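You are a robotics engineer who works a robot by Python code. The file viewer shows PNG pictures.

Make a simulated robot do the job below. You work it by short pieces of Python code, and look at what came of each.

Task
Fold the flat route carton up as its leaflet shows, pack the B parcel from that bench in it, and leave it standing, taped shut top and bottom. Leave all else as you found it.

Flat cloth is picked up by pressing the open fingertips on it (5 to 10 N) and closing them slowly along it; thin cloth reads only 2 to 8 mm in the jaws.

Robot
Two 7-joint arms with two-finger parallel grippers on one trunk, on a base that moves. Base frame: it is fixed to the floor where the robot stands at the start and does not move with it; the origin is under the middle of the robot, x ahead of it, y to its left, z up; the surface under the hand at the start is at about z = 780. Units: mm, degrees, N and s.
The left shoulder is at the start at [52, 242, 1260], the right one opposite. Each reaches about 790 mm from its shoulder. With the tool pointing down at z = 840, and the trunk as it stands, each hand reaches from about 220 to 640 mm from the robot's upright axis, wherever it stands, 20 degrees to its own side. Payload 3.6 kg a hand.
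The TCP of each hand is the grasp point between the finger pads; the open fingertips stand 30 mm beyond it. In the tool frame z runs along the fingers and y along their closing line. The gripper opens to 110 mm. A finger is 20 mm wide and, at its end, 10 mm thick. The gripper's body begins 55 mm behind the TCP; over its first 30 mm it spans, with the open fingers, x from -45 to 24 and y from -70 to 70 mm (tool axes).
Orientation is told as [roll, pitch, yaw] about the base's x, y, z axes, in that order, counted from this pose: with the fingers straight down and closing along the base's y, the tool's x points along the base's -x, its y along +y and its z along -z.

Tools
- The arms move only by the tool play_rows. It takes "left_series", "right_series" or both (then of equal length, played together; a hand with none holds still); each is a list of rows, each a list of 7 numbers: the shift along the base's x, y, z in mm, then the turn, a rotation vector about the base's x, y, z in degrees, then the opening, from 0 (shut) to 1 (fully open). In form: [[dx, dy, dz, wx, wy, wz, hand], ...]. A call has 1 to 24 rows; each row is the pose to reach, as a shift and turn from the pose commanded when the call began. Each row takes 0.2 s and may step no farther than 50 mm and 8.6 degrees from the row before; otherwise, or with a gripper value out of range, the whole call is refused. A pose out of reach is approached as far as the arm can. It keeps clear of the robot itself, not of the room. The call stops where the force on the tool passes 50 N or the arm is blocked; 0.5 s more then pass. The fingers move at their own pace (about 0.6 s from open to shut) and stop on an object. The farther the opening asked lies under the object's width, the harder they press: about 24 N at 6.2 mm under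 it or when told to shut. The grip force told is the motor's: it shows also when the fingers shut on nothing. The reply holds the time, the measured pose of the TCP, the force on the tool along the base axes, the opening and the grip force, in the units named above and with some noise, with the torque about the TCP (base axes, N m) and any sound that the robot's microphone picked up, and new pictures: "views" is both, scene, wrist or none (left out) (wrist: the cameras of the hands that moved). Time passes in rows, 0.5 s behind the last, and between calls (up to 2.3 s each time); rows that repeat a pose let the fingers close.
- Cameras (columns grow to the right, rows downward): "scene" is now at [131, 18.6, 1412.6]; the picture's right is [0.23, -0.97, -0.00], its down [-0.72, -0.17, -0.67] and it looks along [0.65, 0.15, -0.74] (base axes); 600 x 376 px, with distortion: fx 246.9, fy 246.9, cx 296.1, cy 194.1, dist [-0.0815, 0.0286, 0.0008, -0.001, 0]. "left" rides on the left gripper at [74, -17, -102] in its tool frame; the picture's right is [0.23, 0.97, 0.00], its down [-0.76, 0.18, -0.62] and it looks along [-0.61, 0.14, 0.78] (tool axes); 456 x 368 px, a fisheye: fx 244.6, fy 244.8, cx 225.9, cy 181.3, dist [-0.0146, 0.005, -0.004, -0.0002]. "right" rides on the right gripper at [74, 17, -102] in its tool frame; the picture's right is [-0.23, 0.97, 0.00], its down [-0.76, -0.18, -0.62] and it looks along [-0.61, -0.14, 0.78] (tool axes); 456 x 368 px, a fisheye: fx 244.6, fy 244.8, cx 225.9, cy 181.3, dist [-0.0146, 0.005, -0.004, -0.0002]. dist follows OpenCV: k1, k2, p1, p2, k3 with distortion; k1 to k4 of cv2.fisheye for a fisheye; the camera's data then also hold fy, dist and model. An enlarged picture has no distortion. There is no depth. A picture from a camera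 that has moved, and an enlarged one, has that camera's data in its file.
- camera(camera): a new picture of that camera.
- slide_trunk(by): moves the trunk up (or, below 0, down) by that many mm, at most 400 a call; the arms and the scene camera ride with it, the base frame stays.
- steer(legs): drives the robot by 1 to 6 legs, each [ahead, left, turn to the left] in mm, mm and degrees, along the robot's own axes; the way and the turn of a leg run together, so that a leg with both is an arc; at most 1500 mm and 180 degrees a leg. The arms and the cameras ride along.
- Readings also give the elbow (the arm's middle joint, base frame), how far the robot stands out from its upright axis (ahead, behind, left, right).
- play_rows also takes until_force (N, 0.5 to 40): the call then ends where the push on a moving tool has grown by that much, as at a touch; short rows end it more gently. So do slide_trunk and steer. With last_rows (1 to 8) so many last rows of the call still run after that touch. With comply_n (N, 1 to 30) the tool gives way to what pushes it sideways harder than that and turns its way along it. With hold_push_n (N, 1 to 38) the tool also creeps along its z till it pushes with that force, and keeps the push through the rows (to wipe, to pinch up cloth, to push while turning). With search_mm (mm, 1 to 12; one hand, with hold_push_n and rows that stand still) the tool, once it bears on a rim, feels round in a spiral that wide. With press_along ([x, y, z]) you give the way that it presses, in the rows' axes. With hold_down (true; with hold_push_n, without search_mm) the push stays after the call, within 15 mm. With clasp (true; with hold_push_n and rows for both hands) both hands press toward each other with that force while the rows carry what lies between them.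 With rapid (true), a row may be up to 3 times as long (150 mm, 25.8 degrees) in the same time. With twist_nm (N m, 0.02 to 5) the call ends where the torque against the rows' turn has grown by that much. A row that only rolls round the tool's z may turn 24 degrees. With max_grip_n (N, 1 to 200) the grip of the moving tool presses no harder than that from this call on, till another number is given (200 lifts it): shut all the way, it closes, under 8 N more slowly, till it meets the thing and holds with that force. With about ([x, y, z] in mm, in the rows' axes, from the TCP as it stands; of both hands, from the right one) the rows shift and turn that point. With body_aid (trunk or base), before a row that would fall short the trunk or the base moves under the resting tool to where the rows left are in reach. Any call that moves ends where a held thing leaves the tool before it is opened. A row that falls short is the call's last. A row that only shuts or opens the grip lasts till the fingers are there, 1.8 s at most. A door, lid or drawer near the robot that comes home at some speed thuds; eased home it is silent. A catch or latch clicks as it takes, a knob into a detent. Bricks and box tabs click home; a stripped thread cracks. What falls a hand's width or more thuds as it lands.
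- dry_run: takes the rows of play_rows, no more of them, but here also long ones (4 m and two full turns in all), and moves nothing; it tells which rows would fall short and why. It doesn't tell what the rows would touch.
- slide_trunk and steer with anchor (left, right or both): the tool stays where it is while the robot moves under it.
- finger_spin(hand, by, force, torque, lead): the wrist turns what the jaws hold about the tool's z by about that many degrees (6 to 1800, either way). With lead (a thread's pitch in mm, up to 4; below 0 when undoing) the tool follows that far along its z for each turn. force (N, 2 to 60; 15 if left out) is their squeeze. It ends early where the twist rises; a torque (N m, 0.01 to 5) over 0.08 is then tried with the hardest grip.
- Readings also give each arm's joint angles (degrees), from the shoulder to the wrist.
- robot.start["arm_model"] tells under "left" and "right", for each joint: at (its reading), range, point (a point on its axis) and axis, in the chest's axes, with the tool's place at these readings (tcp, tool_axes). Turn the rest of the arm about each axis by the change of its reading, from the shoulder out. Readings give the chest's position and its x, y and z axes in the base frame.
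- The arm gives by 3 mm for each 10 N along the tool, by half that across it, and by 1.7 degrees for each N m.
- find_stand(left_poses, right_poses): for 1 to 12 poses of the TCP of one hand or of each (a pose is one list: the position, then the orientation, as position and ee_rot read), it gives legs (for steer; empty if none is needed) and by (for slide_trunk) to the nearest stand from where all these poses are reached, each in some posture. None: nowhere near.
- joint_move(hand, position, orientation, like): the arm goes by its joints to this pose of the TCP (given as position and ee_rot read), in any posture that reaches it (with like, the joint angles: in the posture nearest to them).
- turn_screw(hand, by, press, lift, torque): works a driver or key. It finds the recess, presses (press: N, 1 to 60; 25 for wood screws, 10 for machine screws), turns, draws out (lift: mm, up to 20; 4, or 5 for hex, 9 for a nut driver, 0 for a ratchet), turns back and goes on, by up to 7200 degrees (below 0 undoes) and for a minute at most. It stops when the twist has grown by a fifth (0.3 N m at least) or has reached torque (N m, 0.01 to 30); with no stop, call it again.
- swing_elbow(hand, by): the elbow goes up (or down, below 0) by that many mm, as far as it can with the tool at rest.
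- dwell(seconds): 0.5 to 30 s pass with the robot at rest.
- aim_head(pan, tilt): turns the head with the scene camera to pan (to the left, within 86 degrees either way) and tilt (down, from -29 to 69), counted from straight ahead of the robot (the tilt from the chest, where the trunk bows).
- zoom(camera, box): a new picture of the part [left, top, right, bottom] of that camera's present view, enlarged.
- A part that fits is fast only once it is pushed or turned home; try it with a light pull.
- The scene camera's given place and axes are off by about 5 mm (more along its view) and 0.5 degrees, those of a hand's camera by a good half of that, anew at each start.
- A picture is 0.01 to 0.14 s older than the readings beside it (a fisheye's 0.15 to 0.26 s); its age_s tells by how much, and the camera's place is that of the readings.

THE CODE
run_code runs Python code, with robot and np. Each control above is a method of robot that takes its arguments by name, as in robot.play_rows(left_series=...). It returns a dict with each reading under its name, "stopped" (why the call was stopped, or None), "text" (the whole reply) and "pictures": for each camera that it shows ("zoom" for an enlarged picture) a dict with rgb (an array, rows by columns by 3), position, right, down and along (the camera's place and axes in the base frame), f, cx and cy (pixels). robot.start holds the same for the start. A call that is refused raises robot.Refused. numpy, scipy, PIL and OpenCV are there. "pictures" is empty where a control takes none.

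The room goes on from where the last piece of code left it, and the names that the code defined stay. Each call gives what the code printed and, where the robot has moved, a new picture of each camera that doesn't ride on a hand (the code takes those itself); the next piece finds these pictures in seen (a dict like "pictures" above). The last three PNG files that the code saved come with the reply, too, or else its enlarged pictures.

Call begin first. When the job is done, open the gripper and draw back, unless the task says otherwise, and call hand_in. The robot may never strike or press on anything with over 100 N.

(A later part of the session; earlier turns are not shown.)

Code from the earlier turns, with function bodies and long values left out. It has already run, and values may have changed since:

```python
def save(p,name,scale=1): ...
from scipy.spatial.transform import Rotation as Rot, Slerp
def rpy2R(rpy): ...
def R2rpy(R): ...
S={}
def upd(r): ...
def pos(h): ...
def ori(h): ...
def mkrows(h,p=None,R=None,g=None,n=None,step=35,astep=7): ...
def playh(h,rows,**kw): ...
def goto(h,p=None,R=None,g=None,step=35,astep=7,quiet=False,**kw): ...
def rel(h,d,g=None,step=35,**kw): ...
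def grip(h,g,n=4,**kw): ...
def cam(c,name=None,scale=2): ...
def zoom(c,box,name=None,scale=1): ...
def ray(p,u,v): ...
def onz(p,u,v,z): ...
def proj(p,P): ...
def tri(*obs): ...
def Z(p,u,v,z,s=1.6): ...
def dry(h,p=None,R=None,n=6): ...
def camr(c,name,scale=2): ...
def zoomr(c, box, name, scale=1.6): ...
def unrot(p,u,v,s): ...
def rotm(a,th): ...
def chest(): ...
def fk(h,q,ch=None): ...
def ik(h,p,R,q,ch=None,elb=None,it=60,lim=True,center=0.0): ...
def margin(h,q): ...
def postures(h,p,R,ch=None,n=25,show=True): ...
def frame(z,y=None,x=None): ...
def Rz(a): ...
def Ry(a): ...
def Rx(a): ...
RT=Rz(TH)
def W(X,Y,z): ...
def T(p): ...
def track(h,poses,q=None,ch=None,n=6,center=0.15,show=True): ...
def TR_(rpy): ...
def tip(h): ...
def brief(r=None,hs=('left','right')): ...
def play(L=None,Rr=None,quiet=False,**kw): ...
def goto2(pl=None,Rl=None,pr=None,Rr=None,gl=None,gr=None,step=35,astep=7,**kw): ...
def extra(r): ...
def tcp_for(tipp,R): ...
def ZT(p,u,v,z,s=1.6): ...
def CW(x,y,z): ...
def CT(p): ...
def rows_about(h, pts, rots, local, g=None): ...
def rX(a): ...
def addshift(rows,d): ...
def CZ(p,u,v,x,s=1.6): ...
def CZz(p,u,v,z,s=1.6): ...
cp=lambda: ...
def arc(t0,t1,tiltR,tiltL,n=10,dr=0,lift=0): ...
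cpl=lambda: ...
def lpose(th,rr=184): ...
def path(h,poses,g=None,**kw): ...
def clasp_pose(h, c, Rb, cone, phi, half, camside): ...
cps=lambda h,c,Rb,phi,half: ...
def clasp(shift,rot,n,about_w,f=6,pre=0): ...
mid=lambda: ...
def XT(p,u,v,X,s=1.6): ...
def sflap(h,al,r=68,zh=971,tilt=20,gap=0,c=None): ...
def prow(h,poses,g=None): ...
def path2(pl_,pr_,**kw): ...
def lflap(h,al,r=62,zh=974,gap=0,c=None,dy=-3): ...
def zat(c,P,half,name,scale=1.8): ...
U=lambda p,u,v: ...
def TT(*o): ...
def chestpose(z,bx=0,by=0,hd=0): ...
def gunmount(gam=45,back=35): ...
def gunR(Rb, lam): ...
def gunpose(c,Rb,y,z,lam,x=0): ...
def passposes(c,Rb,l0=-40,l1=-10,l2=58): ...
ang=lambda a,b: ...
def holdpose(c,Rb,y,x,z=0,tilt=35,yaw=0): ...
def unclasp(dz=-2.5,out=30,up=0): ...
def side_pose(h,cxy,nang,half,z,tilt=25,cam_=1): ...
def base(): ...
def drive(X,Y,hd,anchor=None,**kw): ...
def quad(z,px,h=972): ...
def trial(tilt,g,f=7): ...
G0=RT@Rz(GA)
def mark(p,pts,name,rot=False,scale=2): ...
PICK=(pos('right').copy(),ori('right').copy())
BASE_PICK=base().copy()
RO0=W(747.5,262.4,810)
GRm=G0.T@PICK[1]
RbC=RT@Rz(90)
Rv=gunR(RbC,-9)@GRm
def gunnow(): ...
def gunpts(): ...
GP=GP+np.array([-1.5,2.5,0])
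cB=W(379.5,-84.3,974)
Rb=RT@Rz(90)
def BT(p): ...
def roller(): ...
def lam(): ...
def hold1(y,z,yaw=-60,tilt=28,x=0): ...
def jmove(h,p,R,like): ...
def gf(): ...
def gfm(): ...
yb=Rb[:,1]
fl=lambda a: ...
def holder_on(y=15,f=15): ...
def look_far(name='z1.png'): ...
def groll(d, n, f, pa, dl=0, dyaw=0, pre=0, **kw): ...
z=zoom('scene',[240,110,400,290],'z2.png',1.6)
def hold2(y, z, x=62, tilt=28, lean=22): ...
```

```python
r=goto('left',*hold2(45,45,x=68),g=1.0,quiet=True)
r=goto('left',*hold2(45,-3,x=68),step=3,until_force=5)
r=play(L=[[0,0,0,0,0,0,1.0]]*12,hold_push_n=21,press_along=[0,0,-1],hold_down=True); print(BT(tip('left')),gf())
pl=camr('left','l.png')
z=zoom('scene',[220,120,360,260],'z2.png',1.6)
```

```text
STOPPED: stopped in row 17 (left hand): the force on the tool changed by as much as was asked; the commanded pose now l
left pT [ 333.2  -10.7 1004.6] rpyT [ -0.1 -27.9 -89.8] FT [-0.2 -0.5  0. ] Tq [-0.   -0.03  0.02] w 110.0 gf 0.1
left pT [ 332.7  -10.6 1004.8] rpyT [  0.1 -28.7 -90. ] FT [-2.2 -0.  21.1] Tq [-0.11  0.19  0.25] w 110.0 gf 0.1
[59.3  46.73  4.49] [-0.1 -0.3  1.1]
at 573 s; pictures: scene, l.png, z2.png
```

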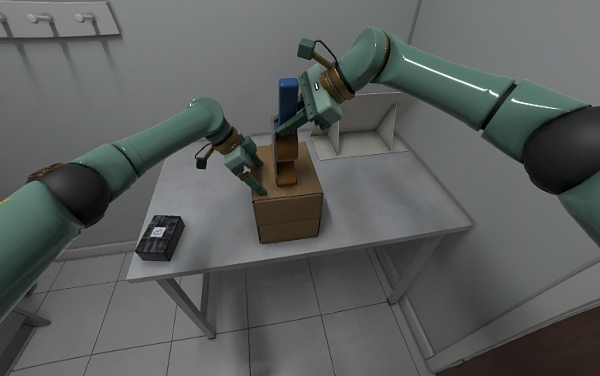

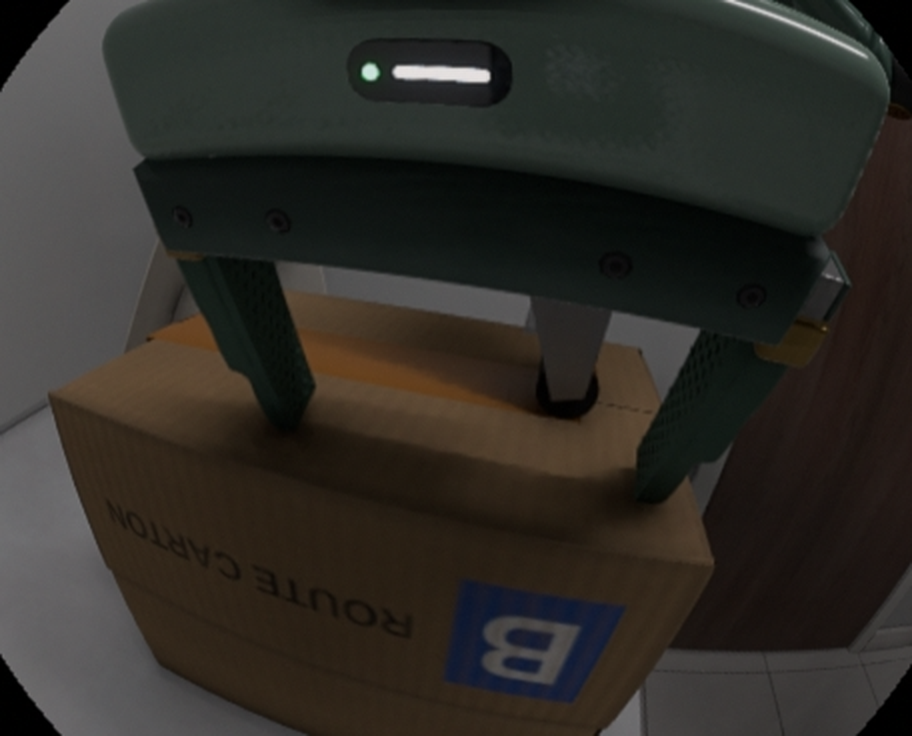

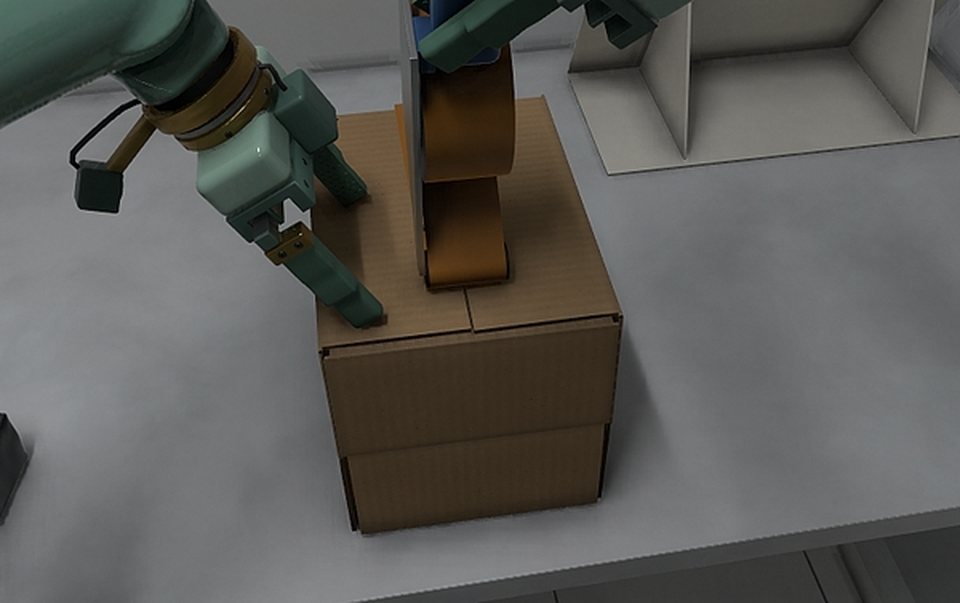

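```python
r=groll([0,0,0],6,8,[0,0,-1])
r=groll([-0.5,117-roller()[1],0],20,8,[0,0,-1],dl=22)
def dryp(h,poses):
    print(robot.dry_run(**{h+'_series':[fl(q) for q in prow(h,poses)]})['text'])
dryp('right',[gunpose(cB,Rb,*a) for a in [(128,10,50),(135,4,58),(139,-8,66),(139,-30,68),(139,-58,68),(139,-58,45),(139,-58,25)]])
print(S['right_joint angles'],T(S['right_elbow']))
```

```text
roller [-1.1 76.9 12. ] lam 21.0 F [0.6 0.2 7.9] Tq [-0.02 -0.01  0.  ] w 22.0 | L [-0.8 -0.6 20.8]
  > heard: rip, rip
roller [ -2.3 117.6  10.7] lam 43.1 F [0.  1.1 3.9] Tq [-0.09  0.1  -0.04] w 22.0 | L [-0.3  0.1 20.9]
every row is in reach
[93.6, 34.4, -92.2, 109.7, -107.8, 32.8, -51.7] [-106.28 -465.57 1262.7 ]
at 579 s; pictures: scene
```

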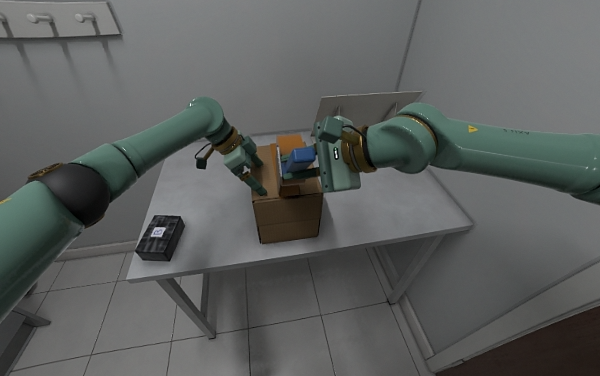

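```python
r=groll([0.8,0,0],10,8,[0,0,-1])
r=groll([0.5,6,0],12,7.5,[0,0,-1],dl=10)
r=groll([0,7,-2],10,7.5,[0,-0.45,-0.9],dl=6)
pl=camr('left','l.png')
```

```text
roller [ -0.5 112.3  10.4] lam 44.5 F [-0.2  1.7 11.2] Tq [-0.72  0.14 -0.04] w 22.0 | L [-0.7 -2.2 19.8]
roller [  0.7 121.6  10.6] lam 53.9 F [-0.4 -0.4  5.9] Tq [-0.63  0.06  0.04] w 22.1 | L [ 1.  -1.5 19.9]
roller [  0.  123.    8.8] lam 60.4 F [0.5 0.6 8. ] Tq [-0.96 -0.02  0.08] w 22.1 | L [ 0.6 -0.8 19.5]
at 587 s; pictures: scene, l.png
```

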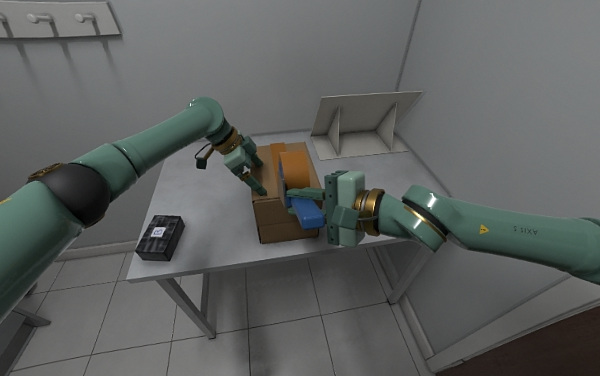

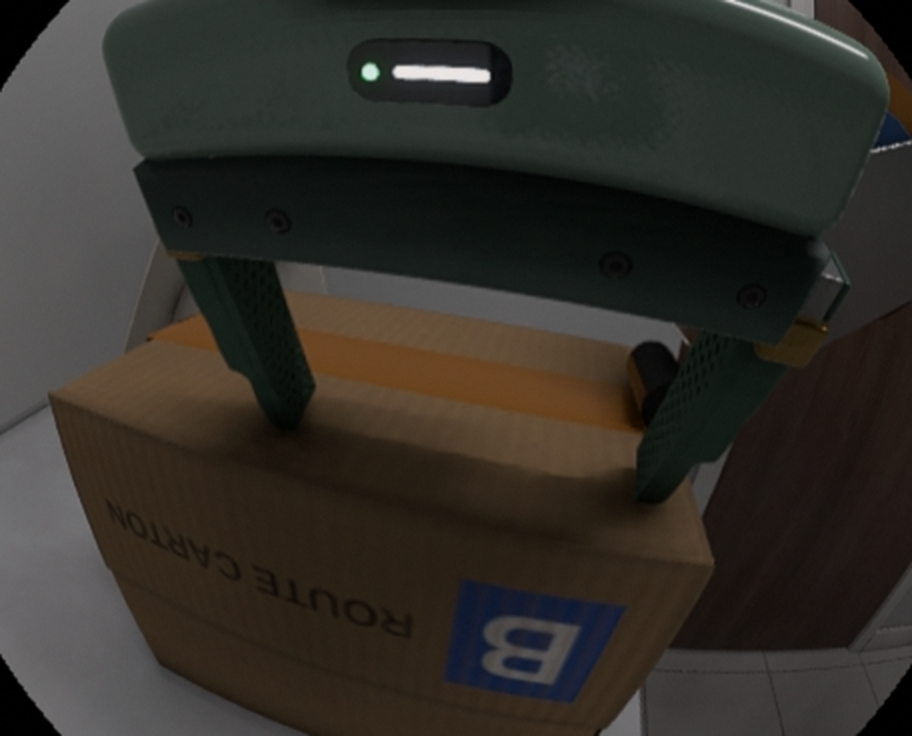

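```python
r=groll([0,8,-2],10,7,[0,-0.45,-0.9],dl=4)
r=groll([0,5,-4],10,7,[0,-0.75,-0.65],dl=2)
```

```text
roller [  0.  132.9   4.4] lam 64.5 F [0.4 1.7 8.3] Tq [-0.85  0.04  0.  ] w 22.5 | L [ 0.2 -1.8 20.3]
roller [  1.  139.9  -2.5] lam 65.7 F [-0.5  7.3  8.6] Tq [-0.56 -0.04 -0.02] w 22.8 | L [ 1.9 -2.5 22.1]
at 591 s; pictures: scene
```

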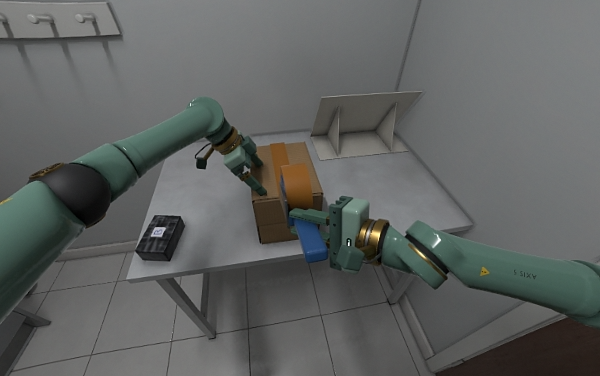

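```python
r=groll([0,3.5,-5],10,7,[0,-1,-0.1],dl=1)
z=zoom('scene',[240,170,360,270],'z2.png',1.6)
```

```text
roller [  1.6 141.9  -4.6] lam 67.6 F [-0.   8.7 10.5] Tq [-0.88 -0.15  0.02] w 23.4 | L [ 0.2 -5.6 21.1]
at 594 s; pictures: scene, z2.png
```

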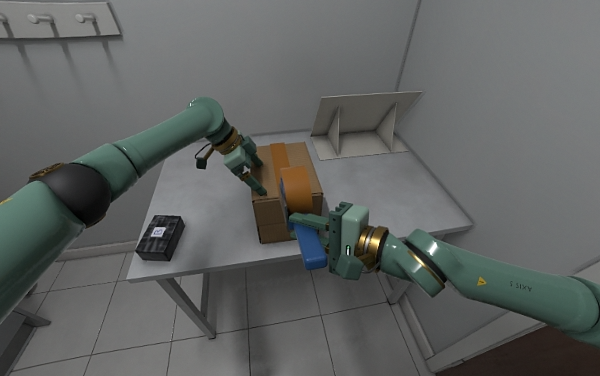

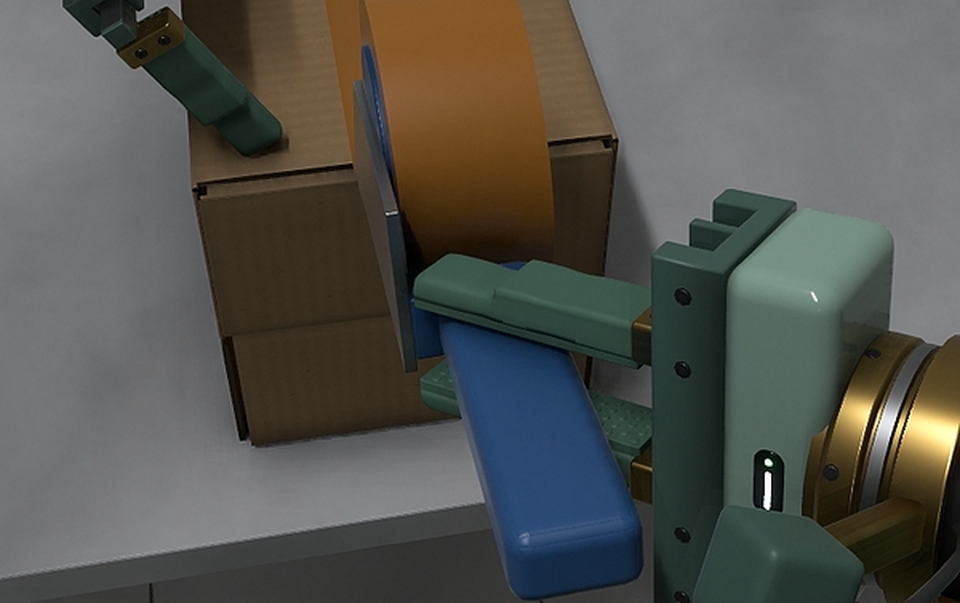

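```python
for i in range(3):
    r=groll([-0.3,2.5,1],4,0,None)
    if gf()[2]<3.5: break
```

```text
roller [  1.3 141.2  -4.3] lam 67.4 F [0.6 4.5 9.1] Tq [-0.83 -0.13  0.17] w 23.4 | L [ 1.9 -4.  21.5]
  > heard: rip
roller [ -1.5 148.  -13.1] lam 65.2 F [-0.1 -0.1  0.4] Tq [ 0.31  0.02 -0.02] w 21.8 | L [ 0.9 -0.1 21.4]
at 596 s; pictures: scene
```

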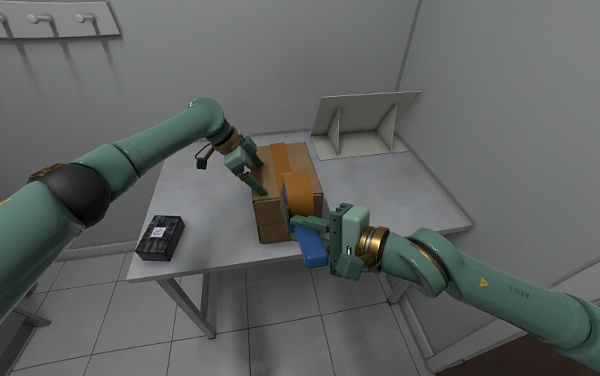

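```python
pr=camr('right','r.png')
pl=cam('left'); mark(pl,gunpts(),'l.png',rot=True)
r=groll([0.8,0,3],3,0,None,dl=2)
r=rel('right',-yb*14,step=1.2,until_force=2.5,quiet=True); print(roller(),gf())
r=groll([0,0,0],8,7,[0,-1,0])
```

```text
roller [ -0.8 146.2 -12.2] lam 67.3 F [-0.4  0.2 -0.6] Tq [ 0.36  0.   -0.04] w 22.2 | L [ 0.7  0.5 20.6]
STOPPED: stopped in row 7 (right hand): the force on the tool changed by as much as was asked; the commanded pose now l
right pT [  66.4  -92.5 1073. ] rpyT [ 73.5  17.  -46.5] FT [-1.3 -0.3 -4. ] Tq [-0.01  0.41  0.01] w 22.2 gf 24.3
[ -1.  142.8 -12.4] [-0.5  1.3 -0. ]
roller [ -0.8 142.2 -14. ] lam 66.1 F [-0.6  6.2  0.1] Tq [ 0.91  0.03 -0.04] w 22.2 | L [-0.  -1.9 20.2]
at 601 s; pictures: scene, r.png, l.png
```

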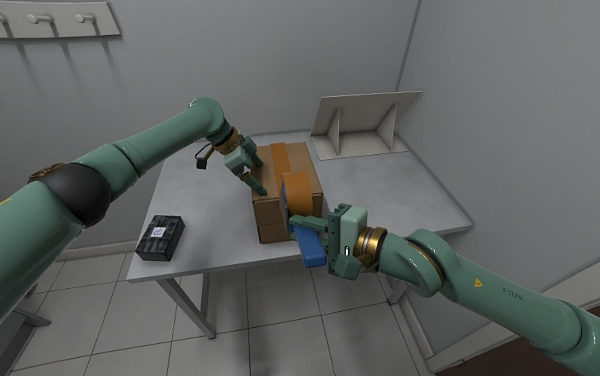

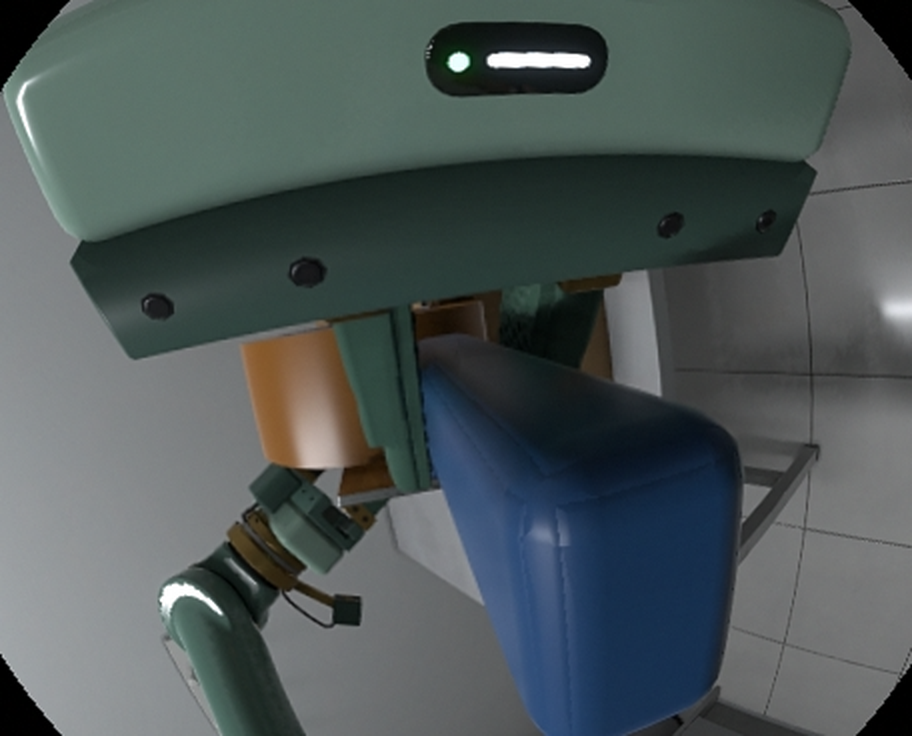

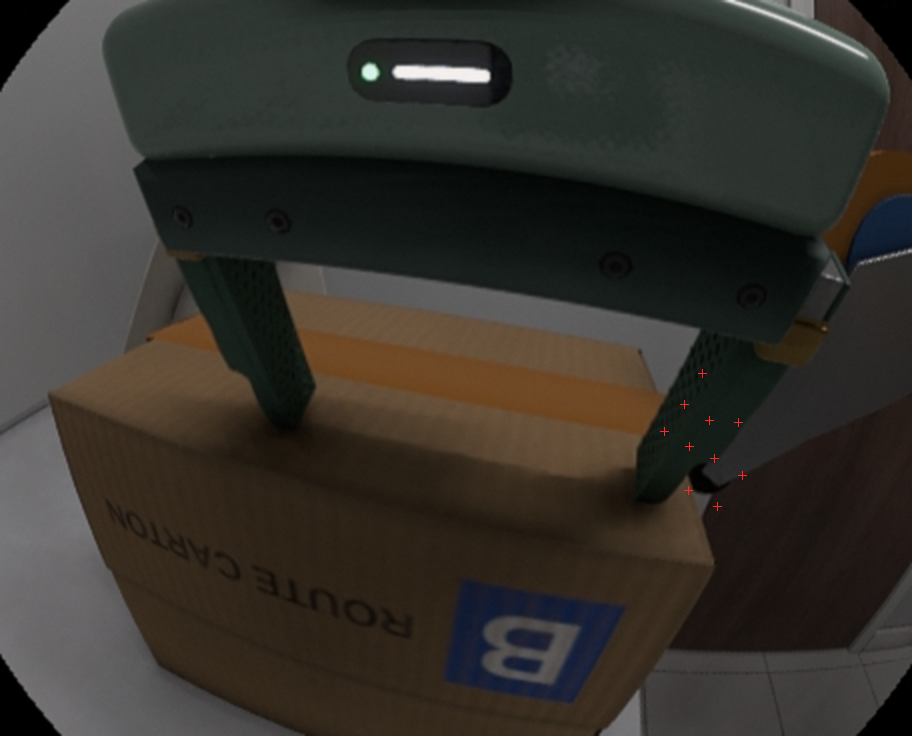

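```python
GRm0=GRm.copy(); GP0=GP.copy()
GRm=Ry(-1.3).T@GRm; print(roller())
def realign(dx=0,n=5,f=0,pa=None,dz=0):
    ro,G=gunnow(); w=Rot.from_matrix(gunR(Rb,lam())@G.T).as_rotvec(degrees=True); print('fix',np.round(Rb.T@w,1))
    rows=[[*(Rb@np.array([dx,0,dz])*(i+1)/n),*(w*(i+1)/n),0] for i in range(n)]
    kw=dict(hold_push_n=f,press_along=fl(Rb@np.array(pa,float))) if f else {}
    r=play(Rr=rows,about=fl(ro-pos('right')),quiet=True,**kw); print(roller(),lam(),gf(),np.round(Rb.T@np.array(S['right_ft_torque']),2))
realign(dx=-1-roller()[0],dz=-5,n=8,f=6.8,pa=[0,-1,0])
r=groll([0,0,-56-roller()[2]],22,6.8,[0,-1,0])
z=zoom('scene',[240,170,360,270],'z2.png',1.6)
```

```text
[ -5.3 142.1 -14.1]
fix [-0.   0.8  0.2]
  > heard: rip
[ -0.2 141.8 -21. ] 65.9 [0.1 6.4 1.2] [ 0.98  0.03 -0.08]
  > heard: rip
roller [ -0.9 141.6 -55.4] lam 65.9 F [-0.   5.8  0.9] Tq [ 0.91 -0.06  0.04] w 22.4 | L [ 0.  -3.5 21.3]
at 608 s; pictures: scene, z2.png
```

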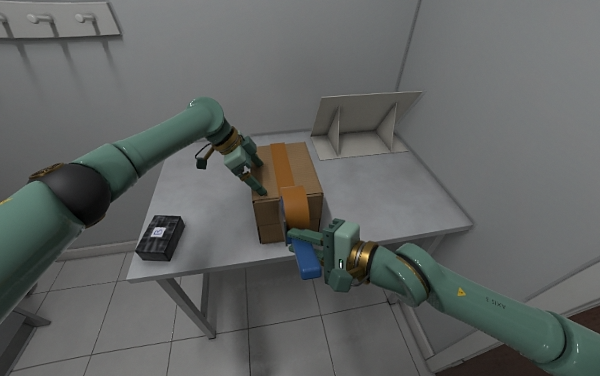

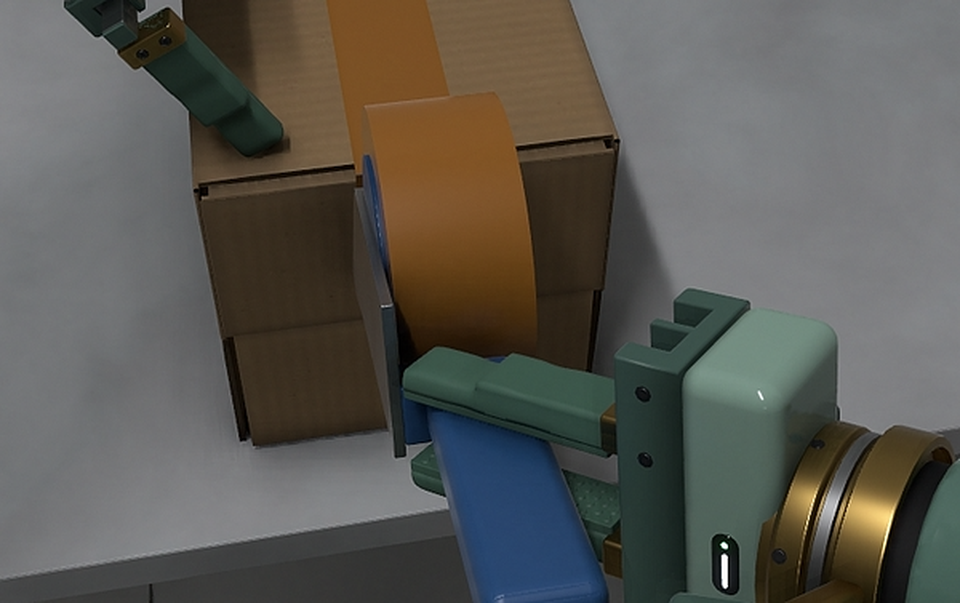

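```python
r=groll([0,0,-6],6,6.8,[0,-1,0])
for dl in (-10,-6,-4,-3,-3):
    r=groll([0,0,0],8,5,[0,-1,0],dl=dl)
    if 'heard' in r['text'] and 'rip' not in r['text'].split('heard')[1][:30].replace('strip',''): break
z=zoom('scene',[240,170,360,270],'z2.png',1.6)
```

```text
roller [  0.5 140.2 -62.9] lam 66.1 F [0.2 5.5 0.3] Tq [ 0.92 -0.05  0.05] w 22.4 | L [-0.1 -2.9 19.7]
roller [ -1.1 141.5 -59. ] lam 56.9 F [-0.1  1.8  0.3] Tq [ 0.56 -0.   -0.04] w 22.3 | L [ 1.2  0.4 21.1]
roller [ -0.6 141.1 -57.7] lam 51.1 F [ 0.5  1.9 -0.7] Tq [ 0.57 -0.01 -0.03] w 22.3 | L [ 0.2 -0.2 21.5]
roller [ -0.9 140.3 -57.2] lam 47.1 F [0.2 0.3 0.7] Tq [ 0.42  0.01 -0.04] w 22.3 | L [ 0.6 -0.1 21.2]
roller [ -0.1 139.6 -58.1] lam 44.3 F [-0.1  1.8  0.8] Tq [ 0.53 -0.02 -0.01] w 22.3 | L [-0.2 -0.3 21.4]
  > heard: snap
roller [ -1.1 140.4 -56.3] lam 41.1 F [0.9 0.3 1.2] Tq [ 0.53 -0.01  0.02] w 22.3 | L [ 0.1 -0.1 20.5]
at 619 s; pictures: scene, z2.png
```

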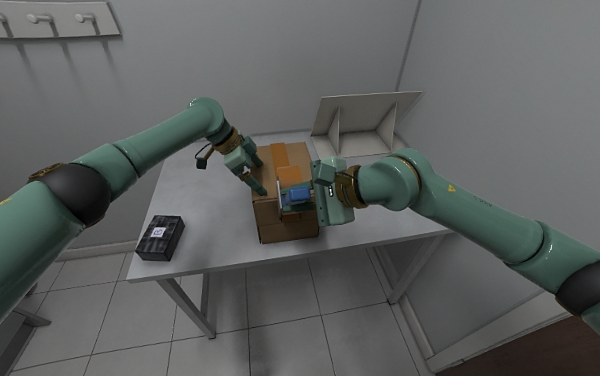

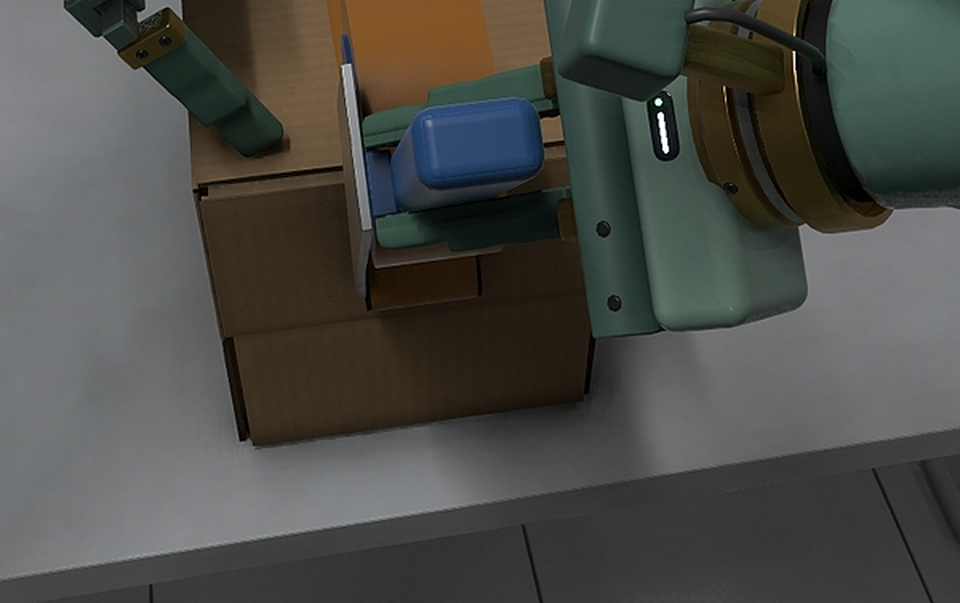

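```python
r=groll([0,25,0],8,0,None)
r=groll([-110,20,60],8,0,None,dl=-15)
z=zoom('scene',[230,130,350,250],'z2.png',1.6)
pl=camr('left','l.png')
```

```text
roller [ -1.6 161.9 -57.2] lam 41.6 F [ 0.4  0.6 -0.7] Tq [ 0.3   0.02 -0.01] w 22.3 | L [ 0.1 -0.7 20.6]
roller [-112.   180.4    4.2] lam 26.8 F [ 0.  -0.4 -0.7] Tq [ 0.25  0.   -0.02] w 22.0 | L [-0.2  1.  21. ]
at 624 s; pictures: scene, z2.png, l.png
```

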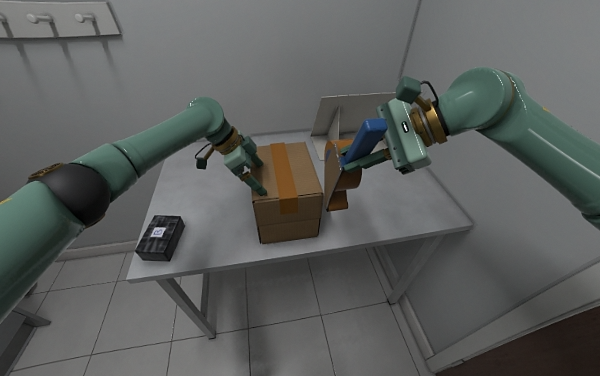

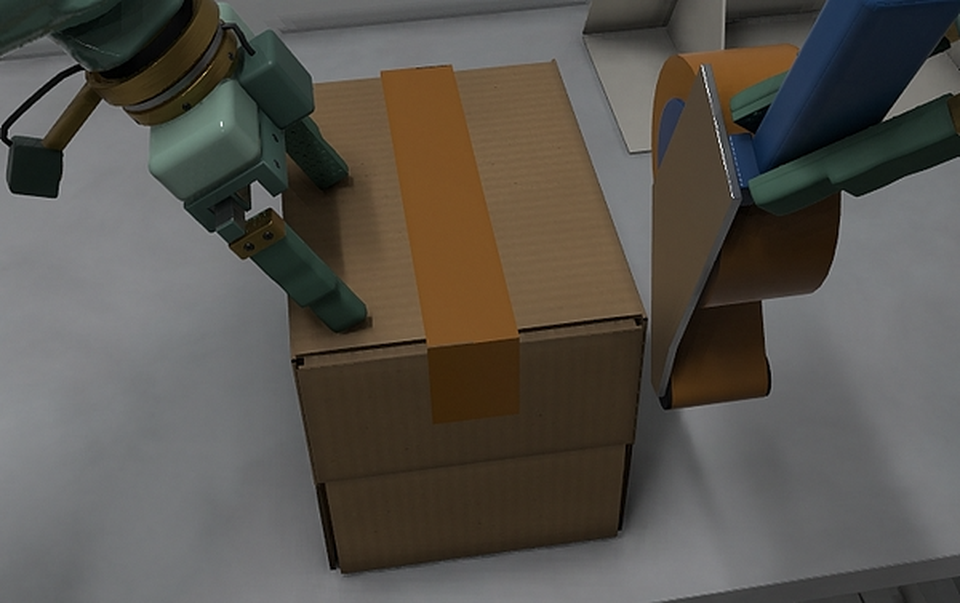

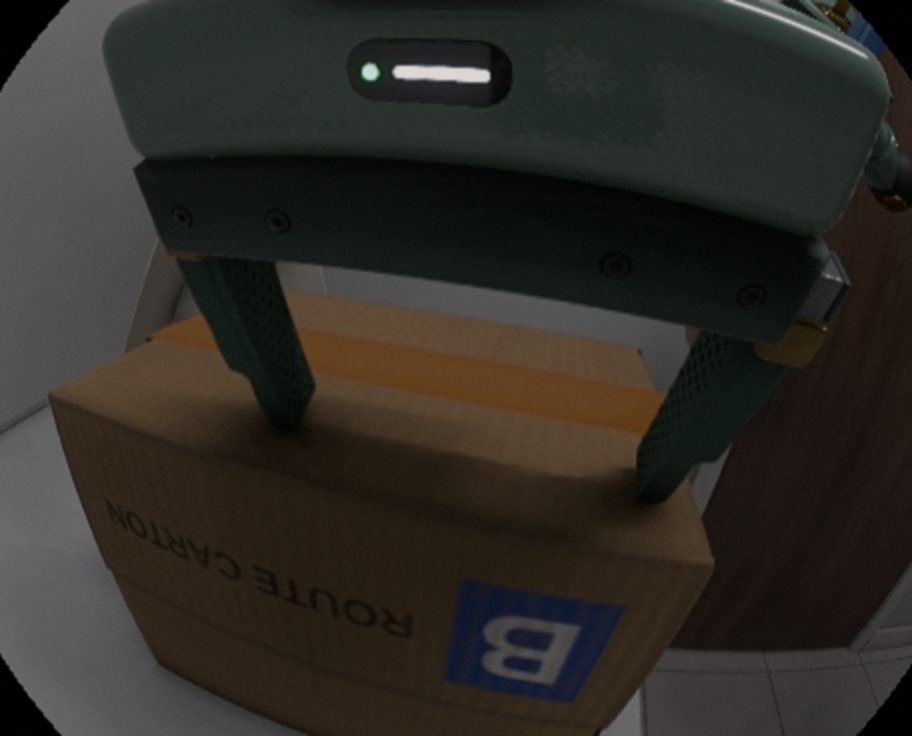

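```python
r=groll([-40,0,40],4,0,None,dl=-15)
r=rel('left',[0,0,8],step=2,quiet=True)
r=rel('left',Rb@np.array([60,0,60]),quiet=True)
r=upd(robot.dwell(seconds=3)); extra(r)
z=zoom('scene',[240,135,335,235],'z2.png',1.6)
pl=camr('left','l.png')
zz=zat('left',cB+Rb@np.array([0,90,0]),50,'z1.png',2)
```

```text
roller [-151.3  181.5   44.1] lam 11.6 F [-0.3  0.4  0.1] Tq [ 0.18  0.03 -0.02] w 22.0 | L [ 0.5  0.2 21.1]
at 631 s; pictures: scene, z2.png, l.png, z1.png
```

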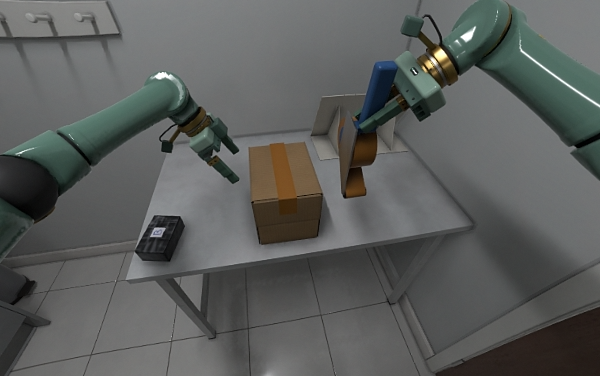

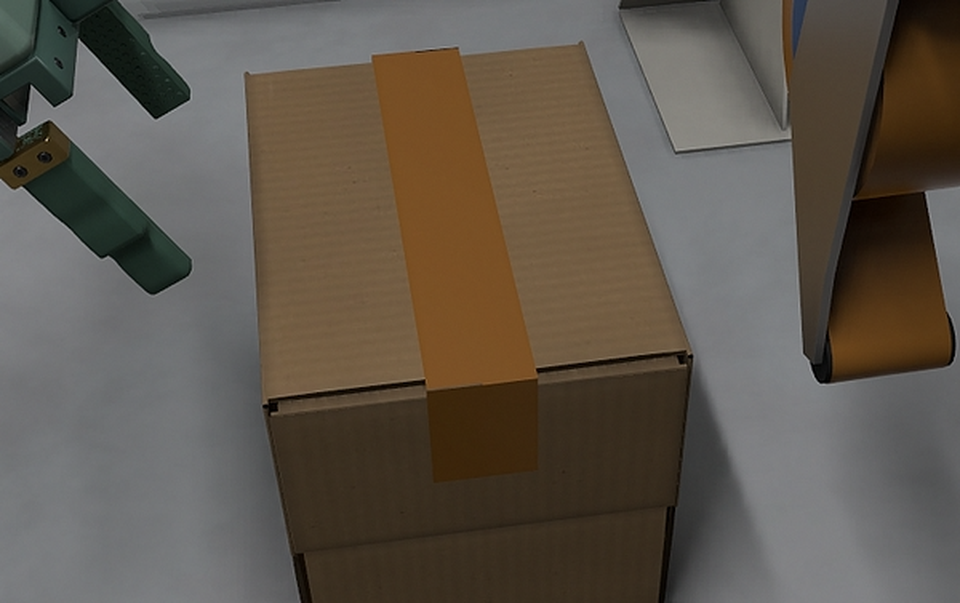

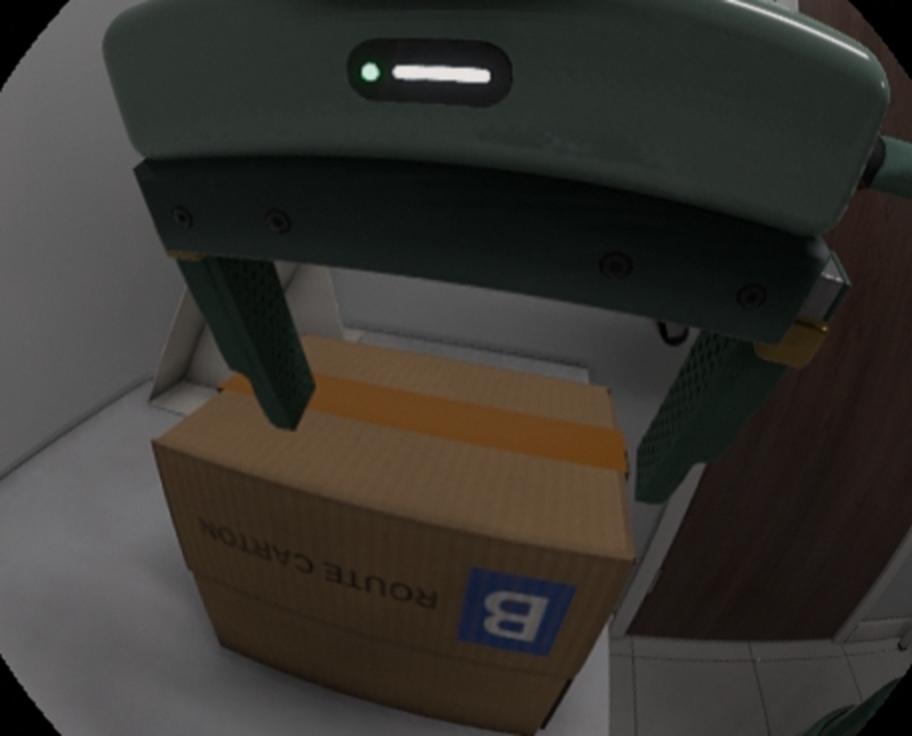

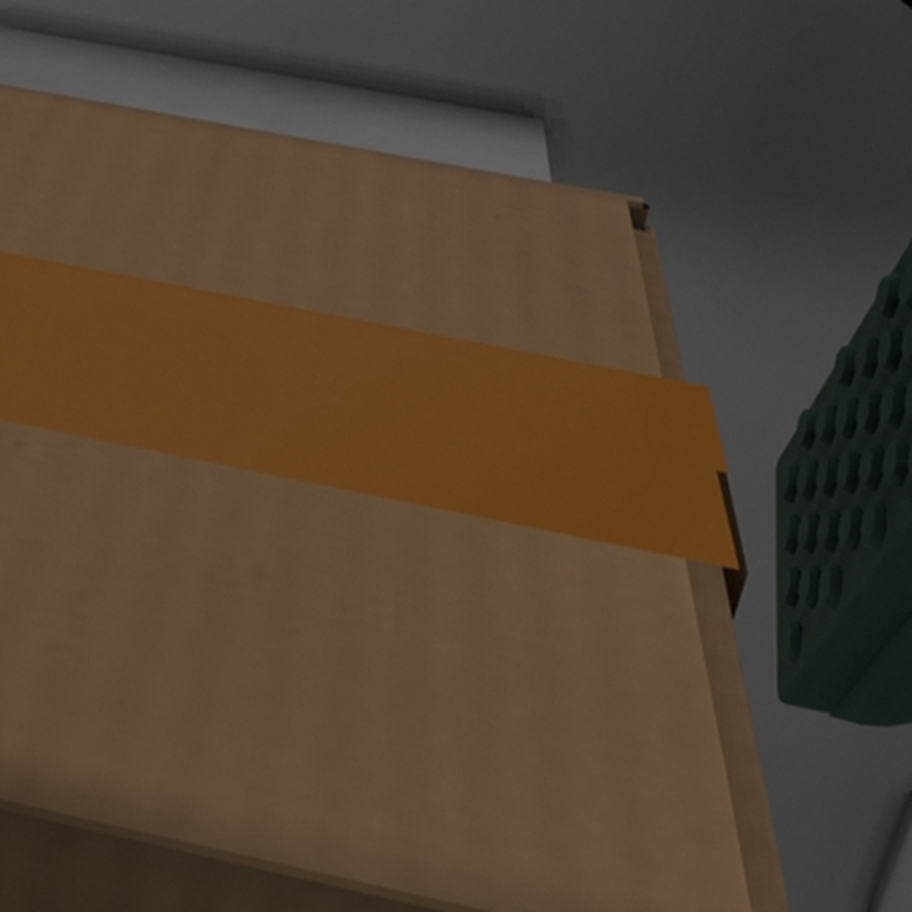

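```python
r=goto2(W(200,330,1150),TR_([0,-25,-60]),W(170,-220,1280),gunR(RbC,-5)@GRm)
print(S['left_joint angles'],S['right_joint angles'],T(gunnow()[0]))
r=upd(robot.aim_head(pan=0,tilt=55))
r=drive(-200,430,-12)
r=drive(*BASE_PICK)
print(T(gunnow()[0]))
Rlay=G0@GRm; Play=RO0+G0@GP0
Play=PICK[0].copy()
q=track('right',[(W(400,280,1270),Rv),(W(430,270,1200),TR_([0,-10,-30])),(Play+RT@[-60,0,300],Rlay)])
```

```text
left pT [ 200.6  331.8 1149.8] rpyT [  0. -25. -60.] FT [ 0.4 -0.3 -1.1] Tq [ 0.01  0.02 -0.03] w 110.0 gf 0.0
right pT [ 167.7 -220.9 1279.7] rpyT [ -7.3  46.1 -95.1] FT [-0.5  0.2 -4. ] Tq [-0.03  0.04  0.  ] w 22.1 gf 24.0
[81.9, 90.4, -68.1, 104.8, 132.5, -92.2, -3.4] [99.1, 26.3, -68.8, 63.9, -91.0, 114.9, -93.4] [ 115.81 -217.78 1082.8 ]
left pT [ 297.1  796.8 1150.2] rpyT [ -0.1 -24.8 -56.9] FT [0.  0.  0.6] Tq [-0.01  0.04 -0.01] w 110.0 gf 0.1
right pT [ 294.   243.7 1280.7] rpyT [ -7.4  46.1 -92.1] FT [-0.5 -0.1 -3.8] Tq [0.   0.06 0.  ] w 22.1 gf 23.9
base [-200.08  440.44  -11.7 ] [622.0, 327.0, 615.0, 432.0]
left pT [ 400.6  784.6 1149.5] rpyT [  0.  -24.9 -57.5] FT [-0.8  0.6  0.4] Tq [ 0.02  0.01 -0.01] w 110.0 gf 0.0
right pT [ 391.8  233.1 1281.9] rpyT [ -7.4  46.1 -92.8] FT [-0.5 -1.  -4. ] Tq [-0.05  0.05 -0.02] w 22.1 gf 24.3
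base [-99.51 426.83 -12.3 ] [621.0, 307.0, 616.0, 431.0]
[ 339.64  234.08 1085.06]
[104.  21. -80.  62. -80. 106. -86.] mg 44 err 0.0 elbT [ 166.   37. 1324.] wrT [ 422.  146. 1403.]
[ 118.    8. -107.   68. -105.  102. -137.] mg 31 err 0.0 elbT [ 175.  107. 1388.] wrT [ 401.  286. 1387.]
[ 109.   20. -115.   90. -131.   51. -127.] mg 32 err 0.0 elbT [ 165.   41. 1337.] wrT [ 356.  240. 1249.]
at 640 s; pictures: scene
```

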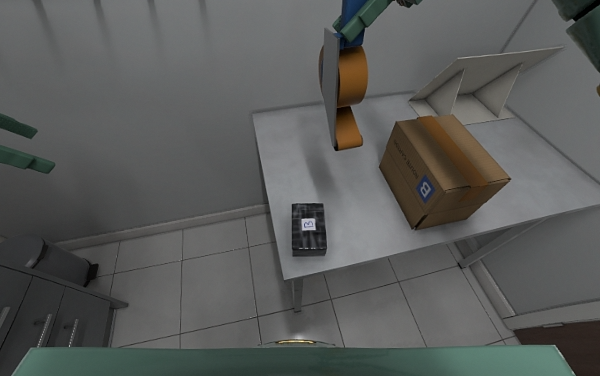

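```python
import inspect
print(T(pos('right')),T(Play),base(), S['chest position'] if 'chest position' in S else [k for k in S])
r=goto('right',W(400,280,1270),Rv,quiet=True)
r=goto('right',W(430,270,1200),TR_([0,-10,-30]),quiet=True)
r=goto('right',Play+RT@np.array([-60,0,300]),Rlay)
print(S['right_joint angles'], T(S['right_elbow']))
cam('scene','a.png',2)
```

```text
[ 391.83  233.13 1281.9 ] [545.78 260.93 812.3 ] [-99.51 426.83 -12.3 ] [-0.1, 425.5, 1272.8]
right pT [ 486.   260.3 1112.6] rpyT [ -0.3 -43.9   9.8] FT [ 0.4  1.2 -3.7] Tq [-0.14  0.35 -0.01] w 22.1 gf 24.1
[97.9, 23.8, -97.7, 90.8, -141.3, 64.7, -139.4] [ 161.66   23.52 1279.4 ]
at 648 s; pictures: scene, a.png
```

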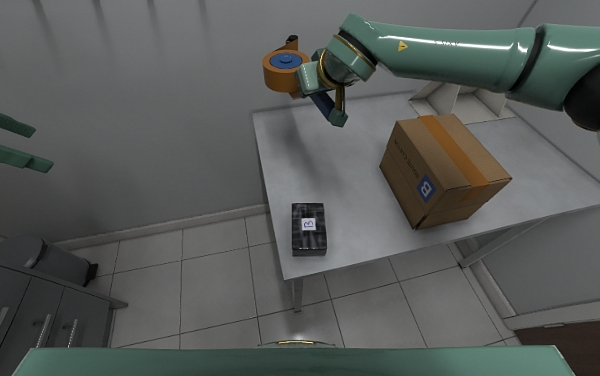

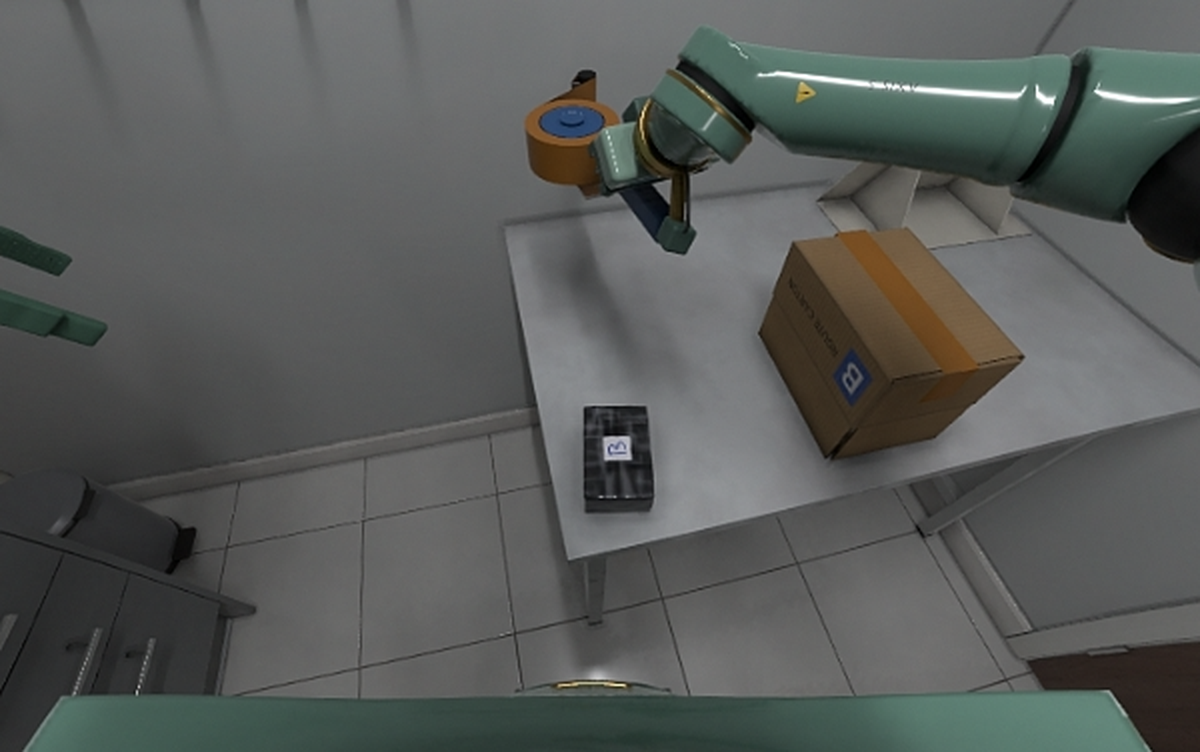

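```python
r=upd(robot.slide_trunk(by=-80)); brief(r)
print([k for k in S])
dryp('right',[(Play+[0,0,120],Rlay),(Play,Rlay)])
r=goto('right',Play+[0,0,130],Rlay)
r=goto('right',Play+[0,0,30],Rlay,step=15,until_force=8)
cam('scene','a.png',2); camr('right','b.png')
```

```text
left pT [ 403.   785.6 1069.7] rpyT [  0.  -24.8 -57.5] FT [ 0.1  0.5 -0.5] Tq [ 0.02 -0.02 -0.01] w 110.0 gf 0.1
right pT [ 484.3  261.2 1034.6] rpyT [  0.1 -44.1   9.6] FT [-0.4 -0.5 -4.4] Tq [-0.14  0.34  0.02] w 22.1 gf 24.3
['stopped', 't', 'left_position', 'left_ee_rot', 'left_force', 'left_ft_torque', 'left_grip_width', 'left_grip_force', 'left_joint angles', 'left_elbow', 'right_position', 'right_ee_rot', 'right_force', 'right_ft_torque', 'right_grip_width', 'right_grip_force', 'right_joint angles', 'right_elbow', 'trunk travel left (down, up)', 'robot x, y, heading', 'stands out', 'chest position', 'chest axes', 'head pan, tilt', 'arm_model', "right joints allow a turn about the tool's z of", 'right hand out of reach, approached as far as the arm can', 'left hand out of reach, approached as far as the arm can', "left joints allow a turn about the tool's z of", 'left_mean force', 'right_mean force', 'stopped in row 16 (left hand)', 'stopped in row 5 (left hand)', 'stopped in row 7 (right hand)', 'stopped in row 8 (right hand)', 'stopped in row 6 (right hand)', 'left_still pressing with', 'stopped in row 17 (right hand)', 'heard', 'stopped in row 17 (left hand)']
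every row is in reach
right pT [546.  259.8 942.8] rpyT [  0.1 -43.9   9.4] FT [-0.2 -0.8 -4.1] Tq [-0.12  0.3  -0.03] w 22.1 gf 24.1
right pT [545.8 259.6 838.4] rpyT [ -0.6 -44.2  10. ] FT [ 0.4  0.4 -4.3] Tq [-0.15  0.36  0.01] w 22.1 gf 24.2
at 655 s; pictures: scene, a.png, b.png
```

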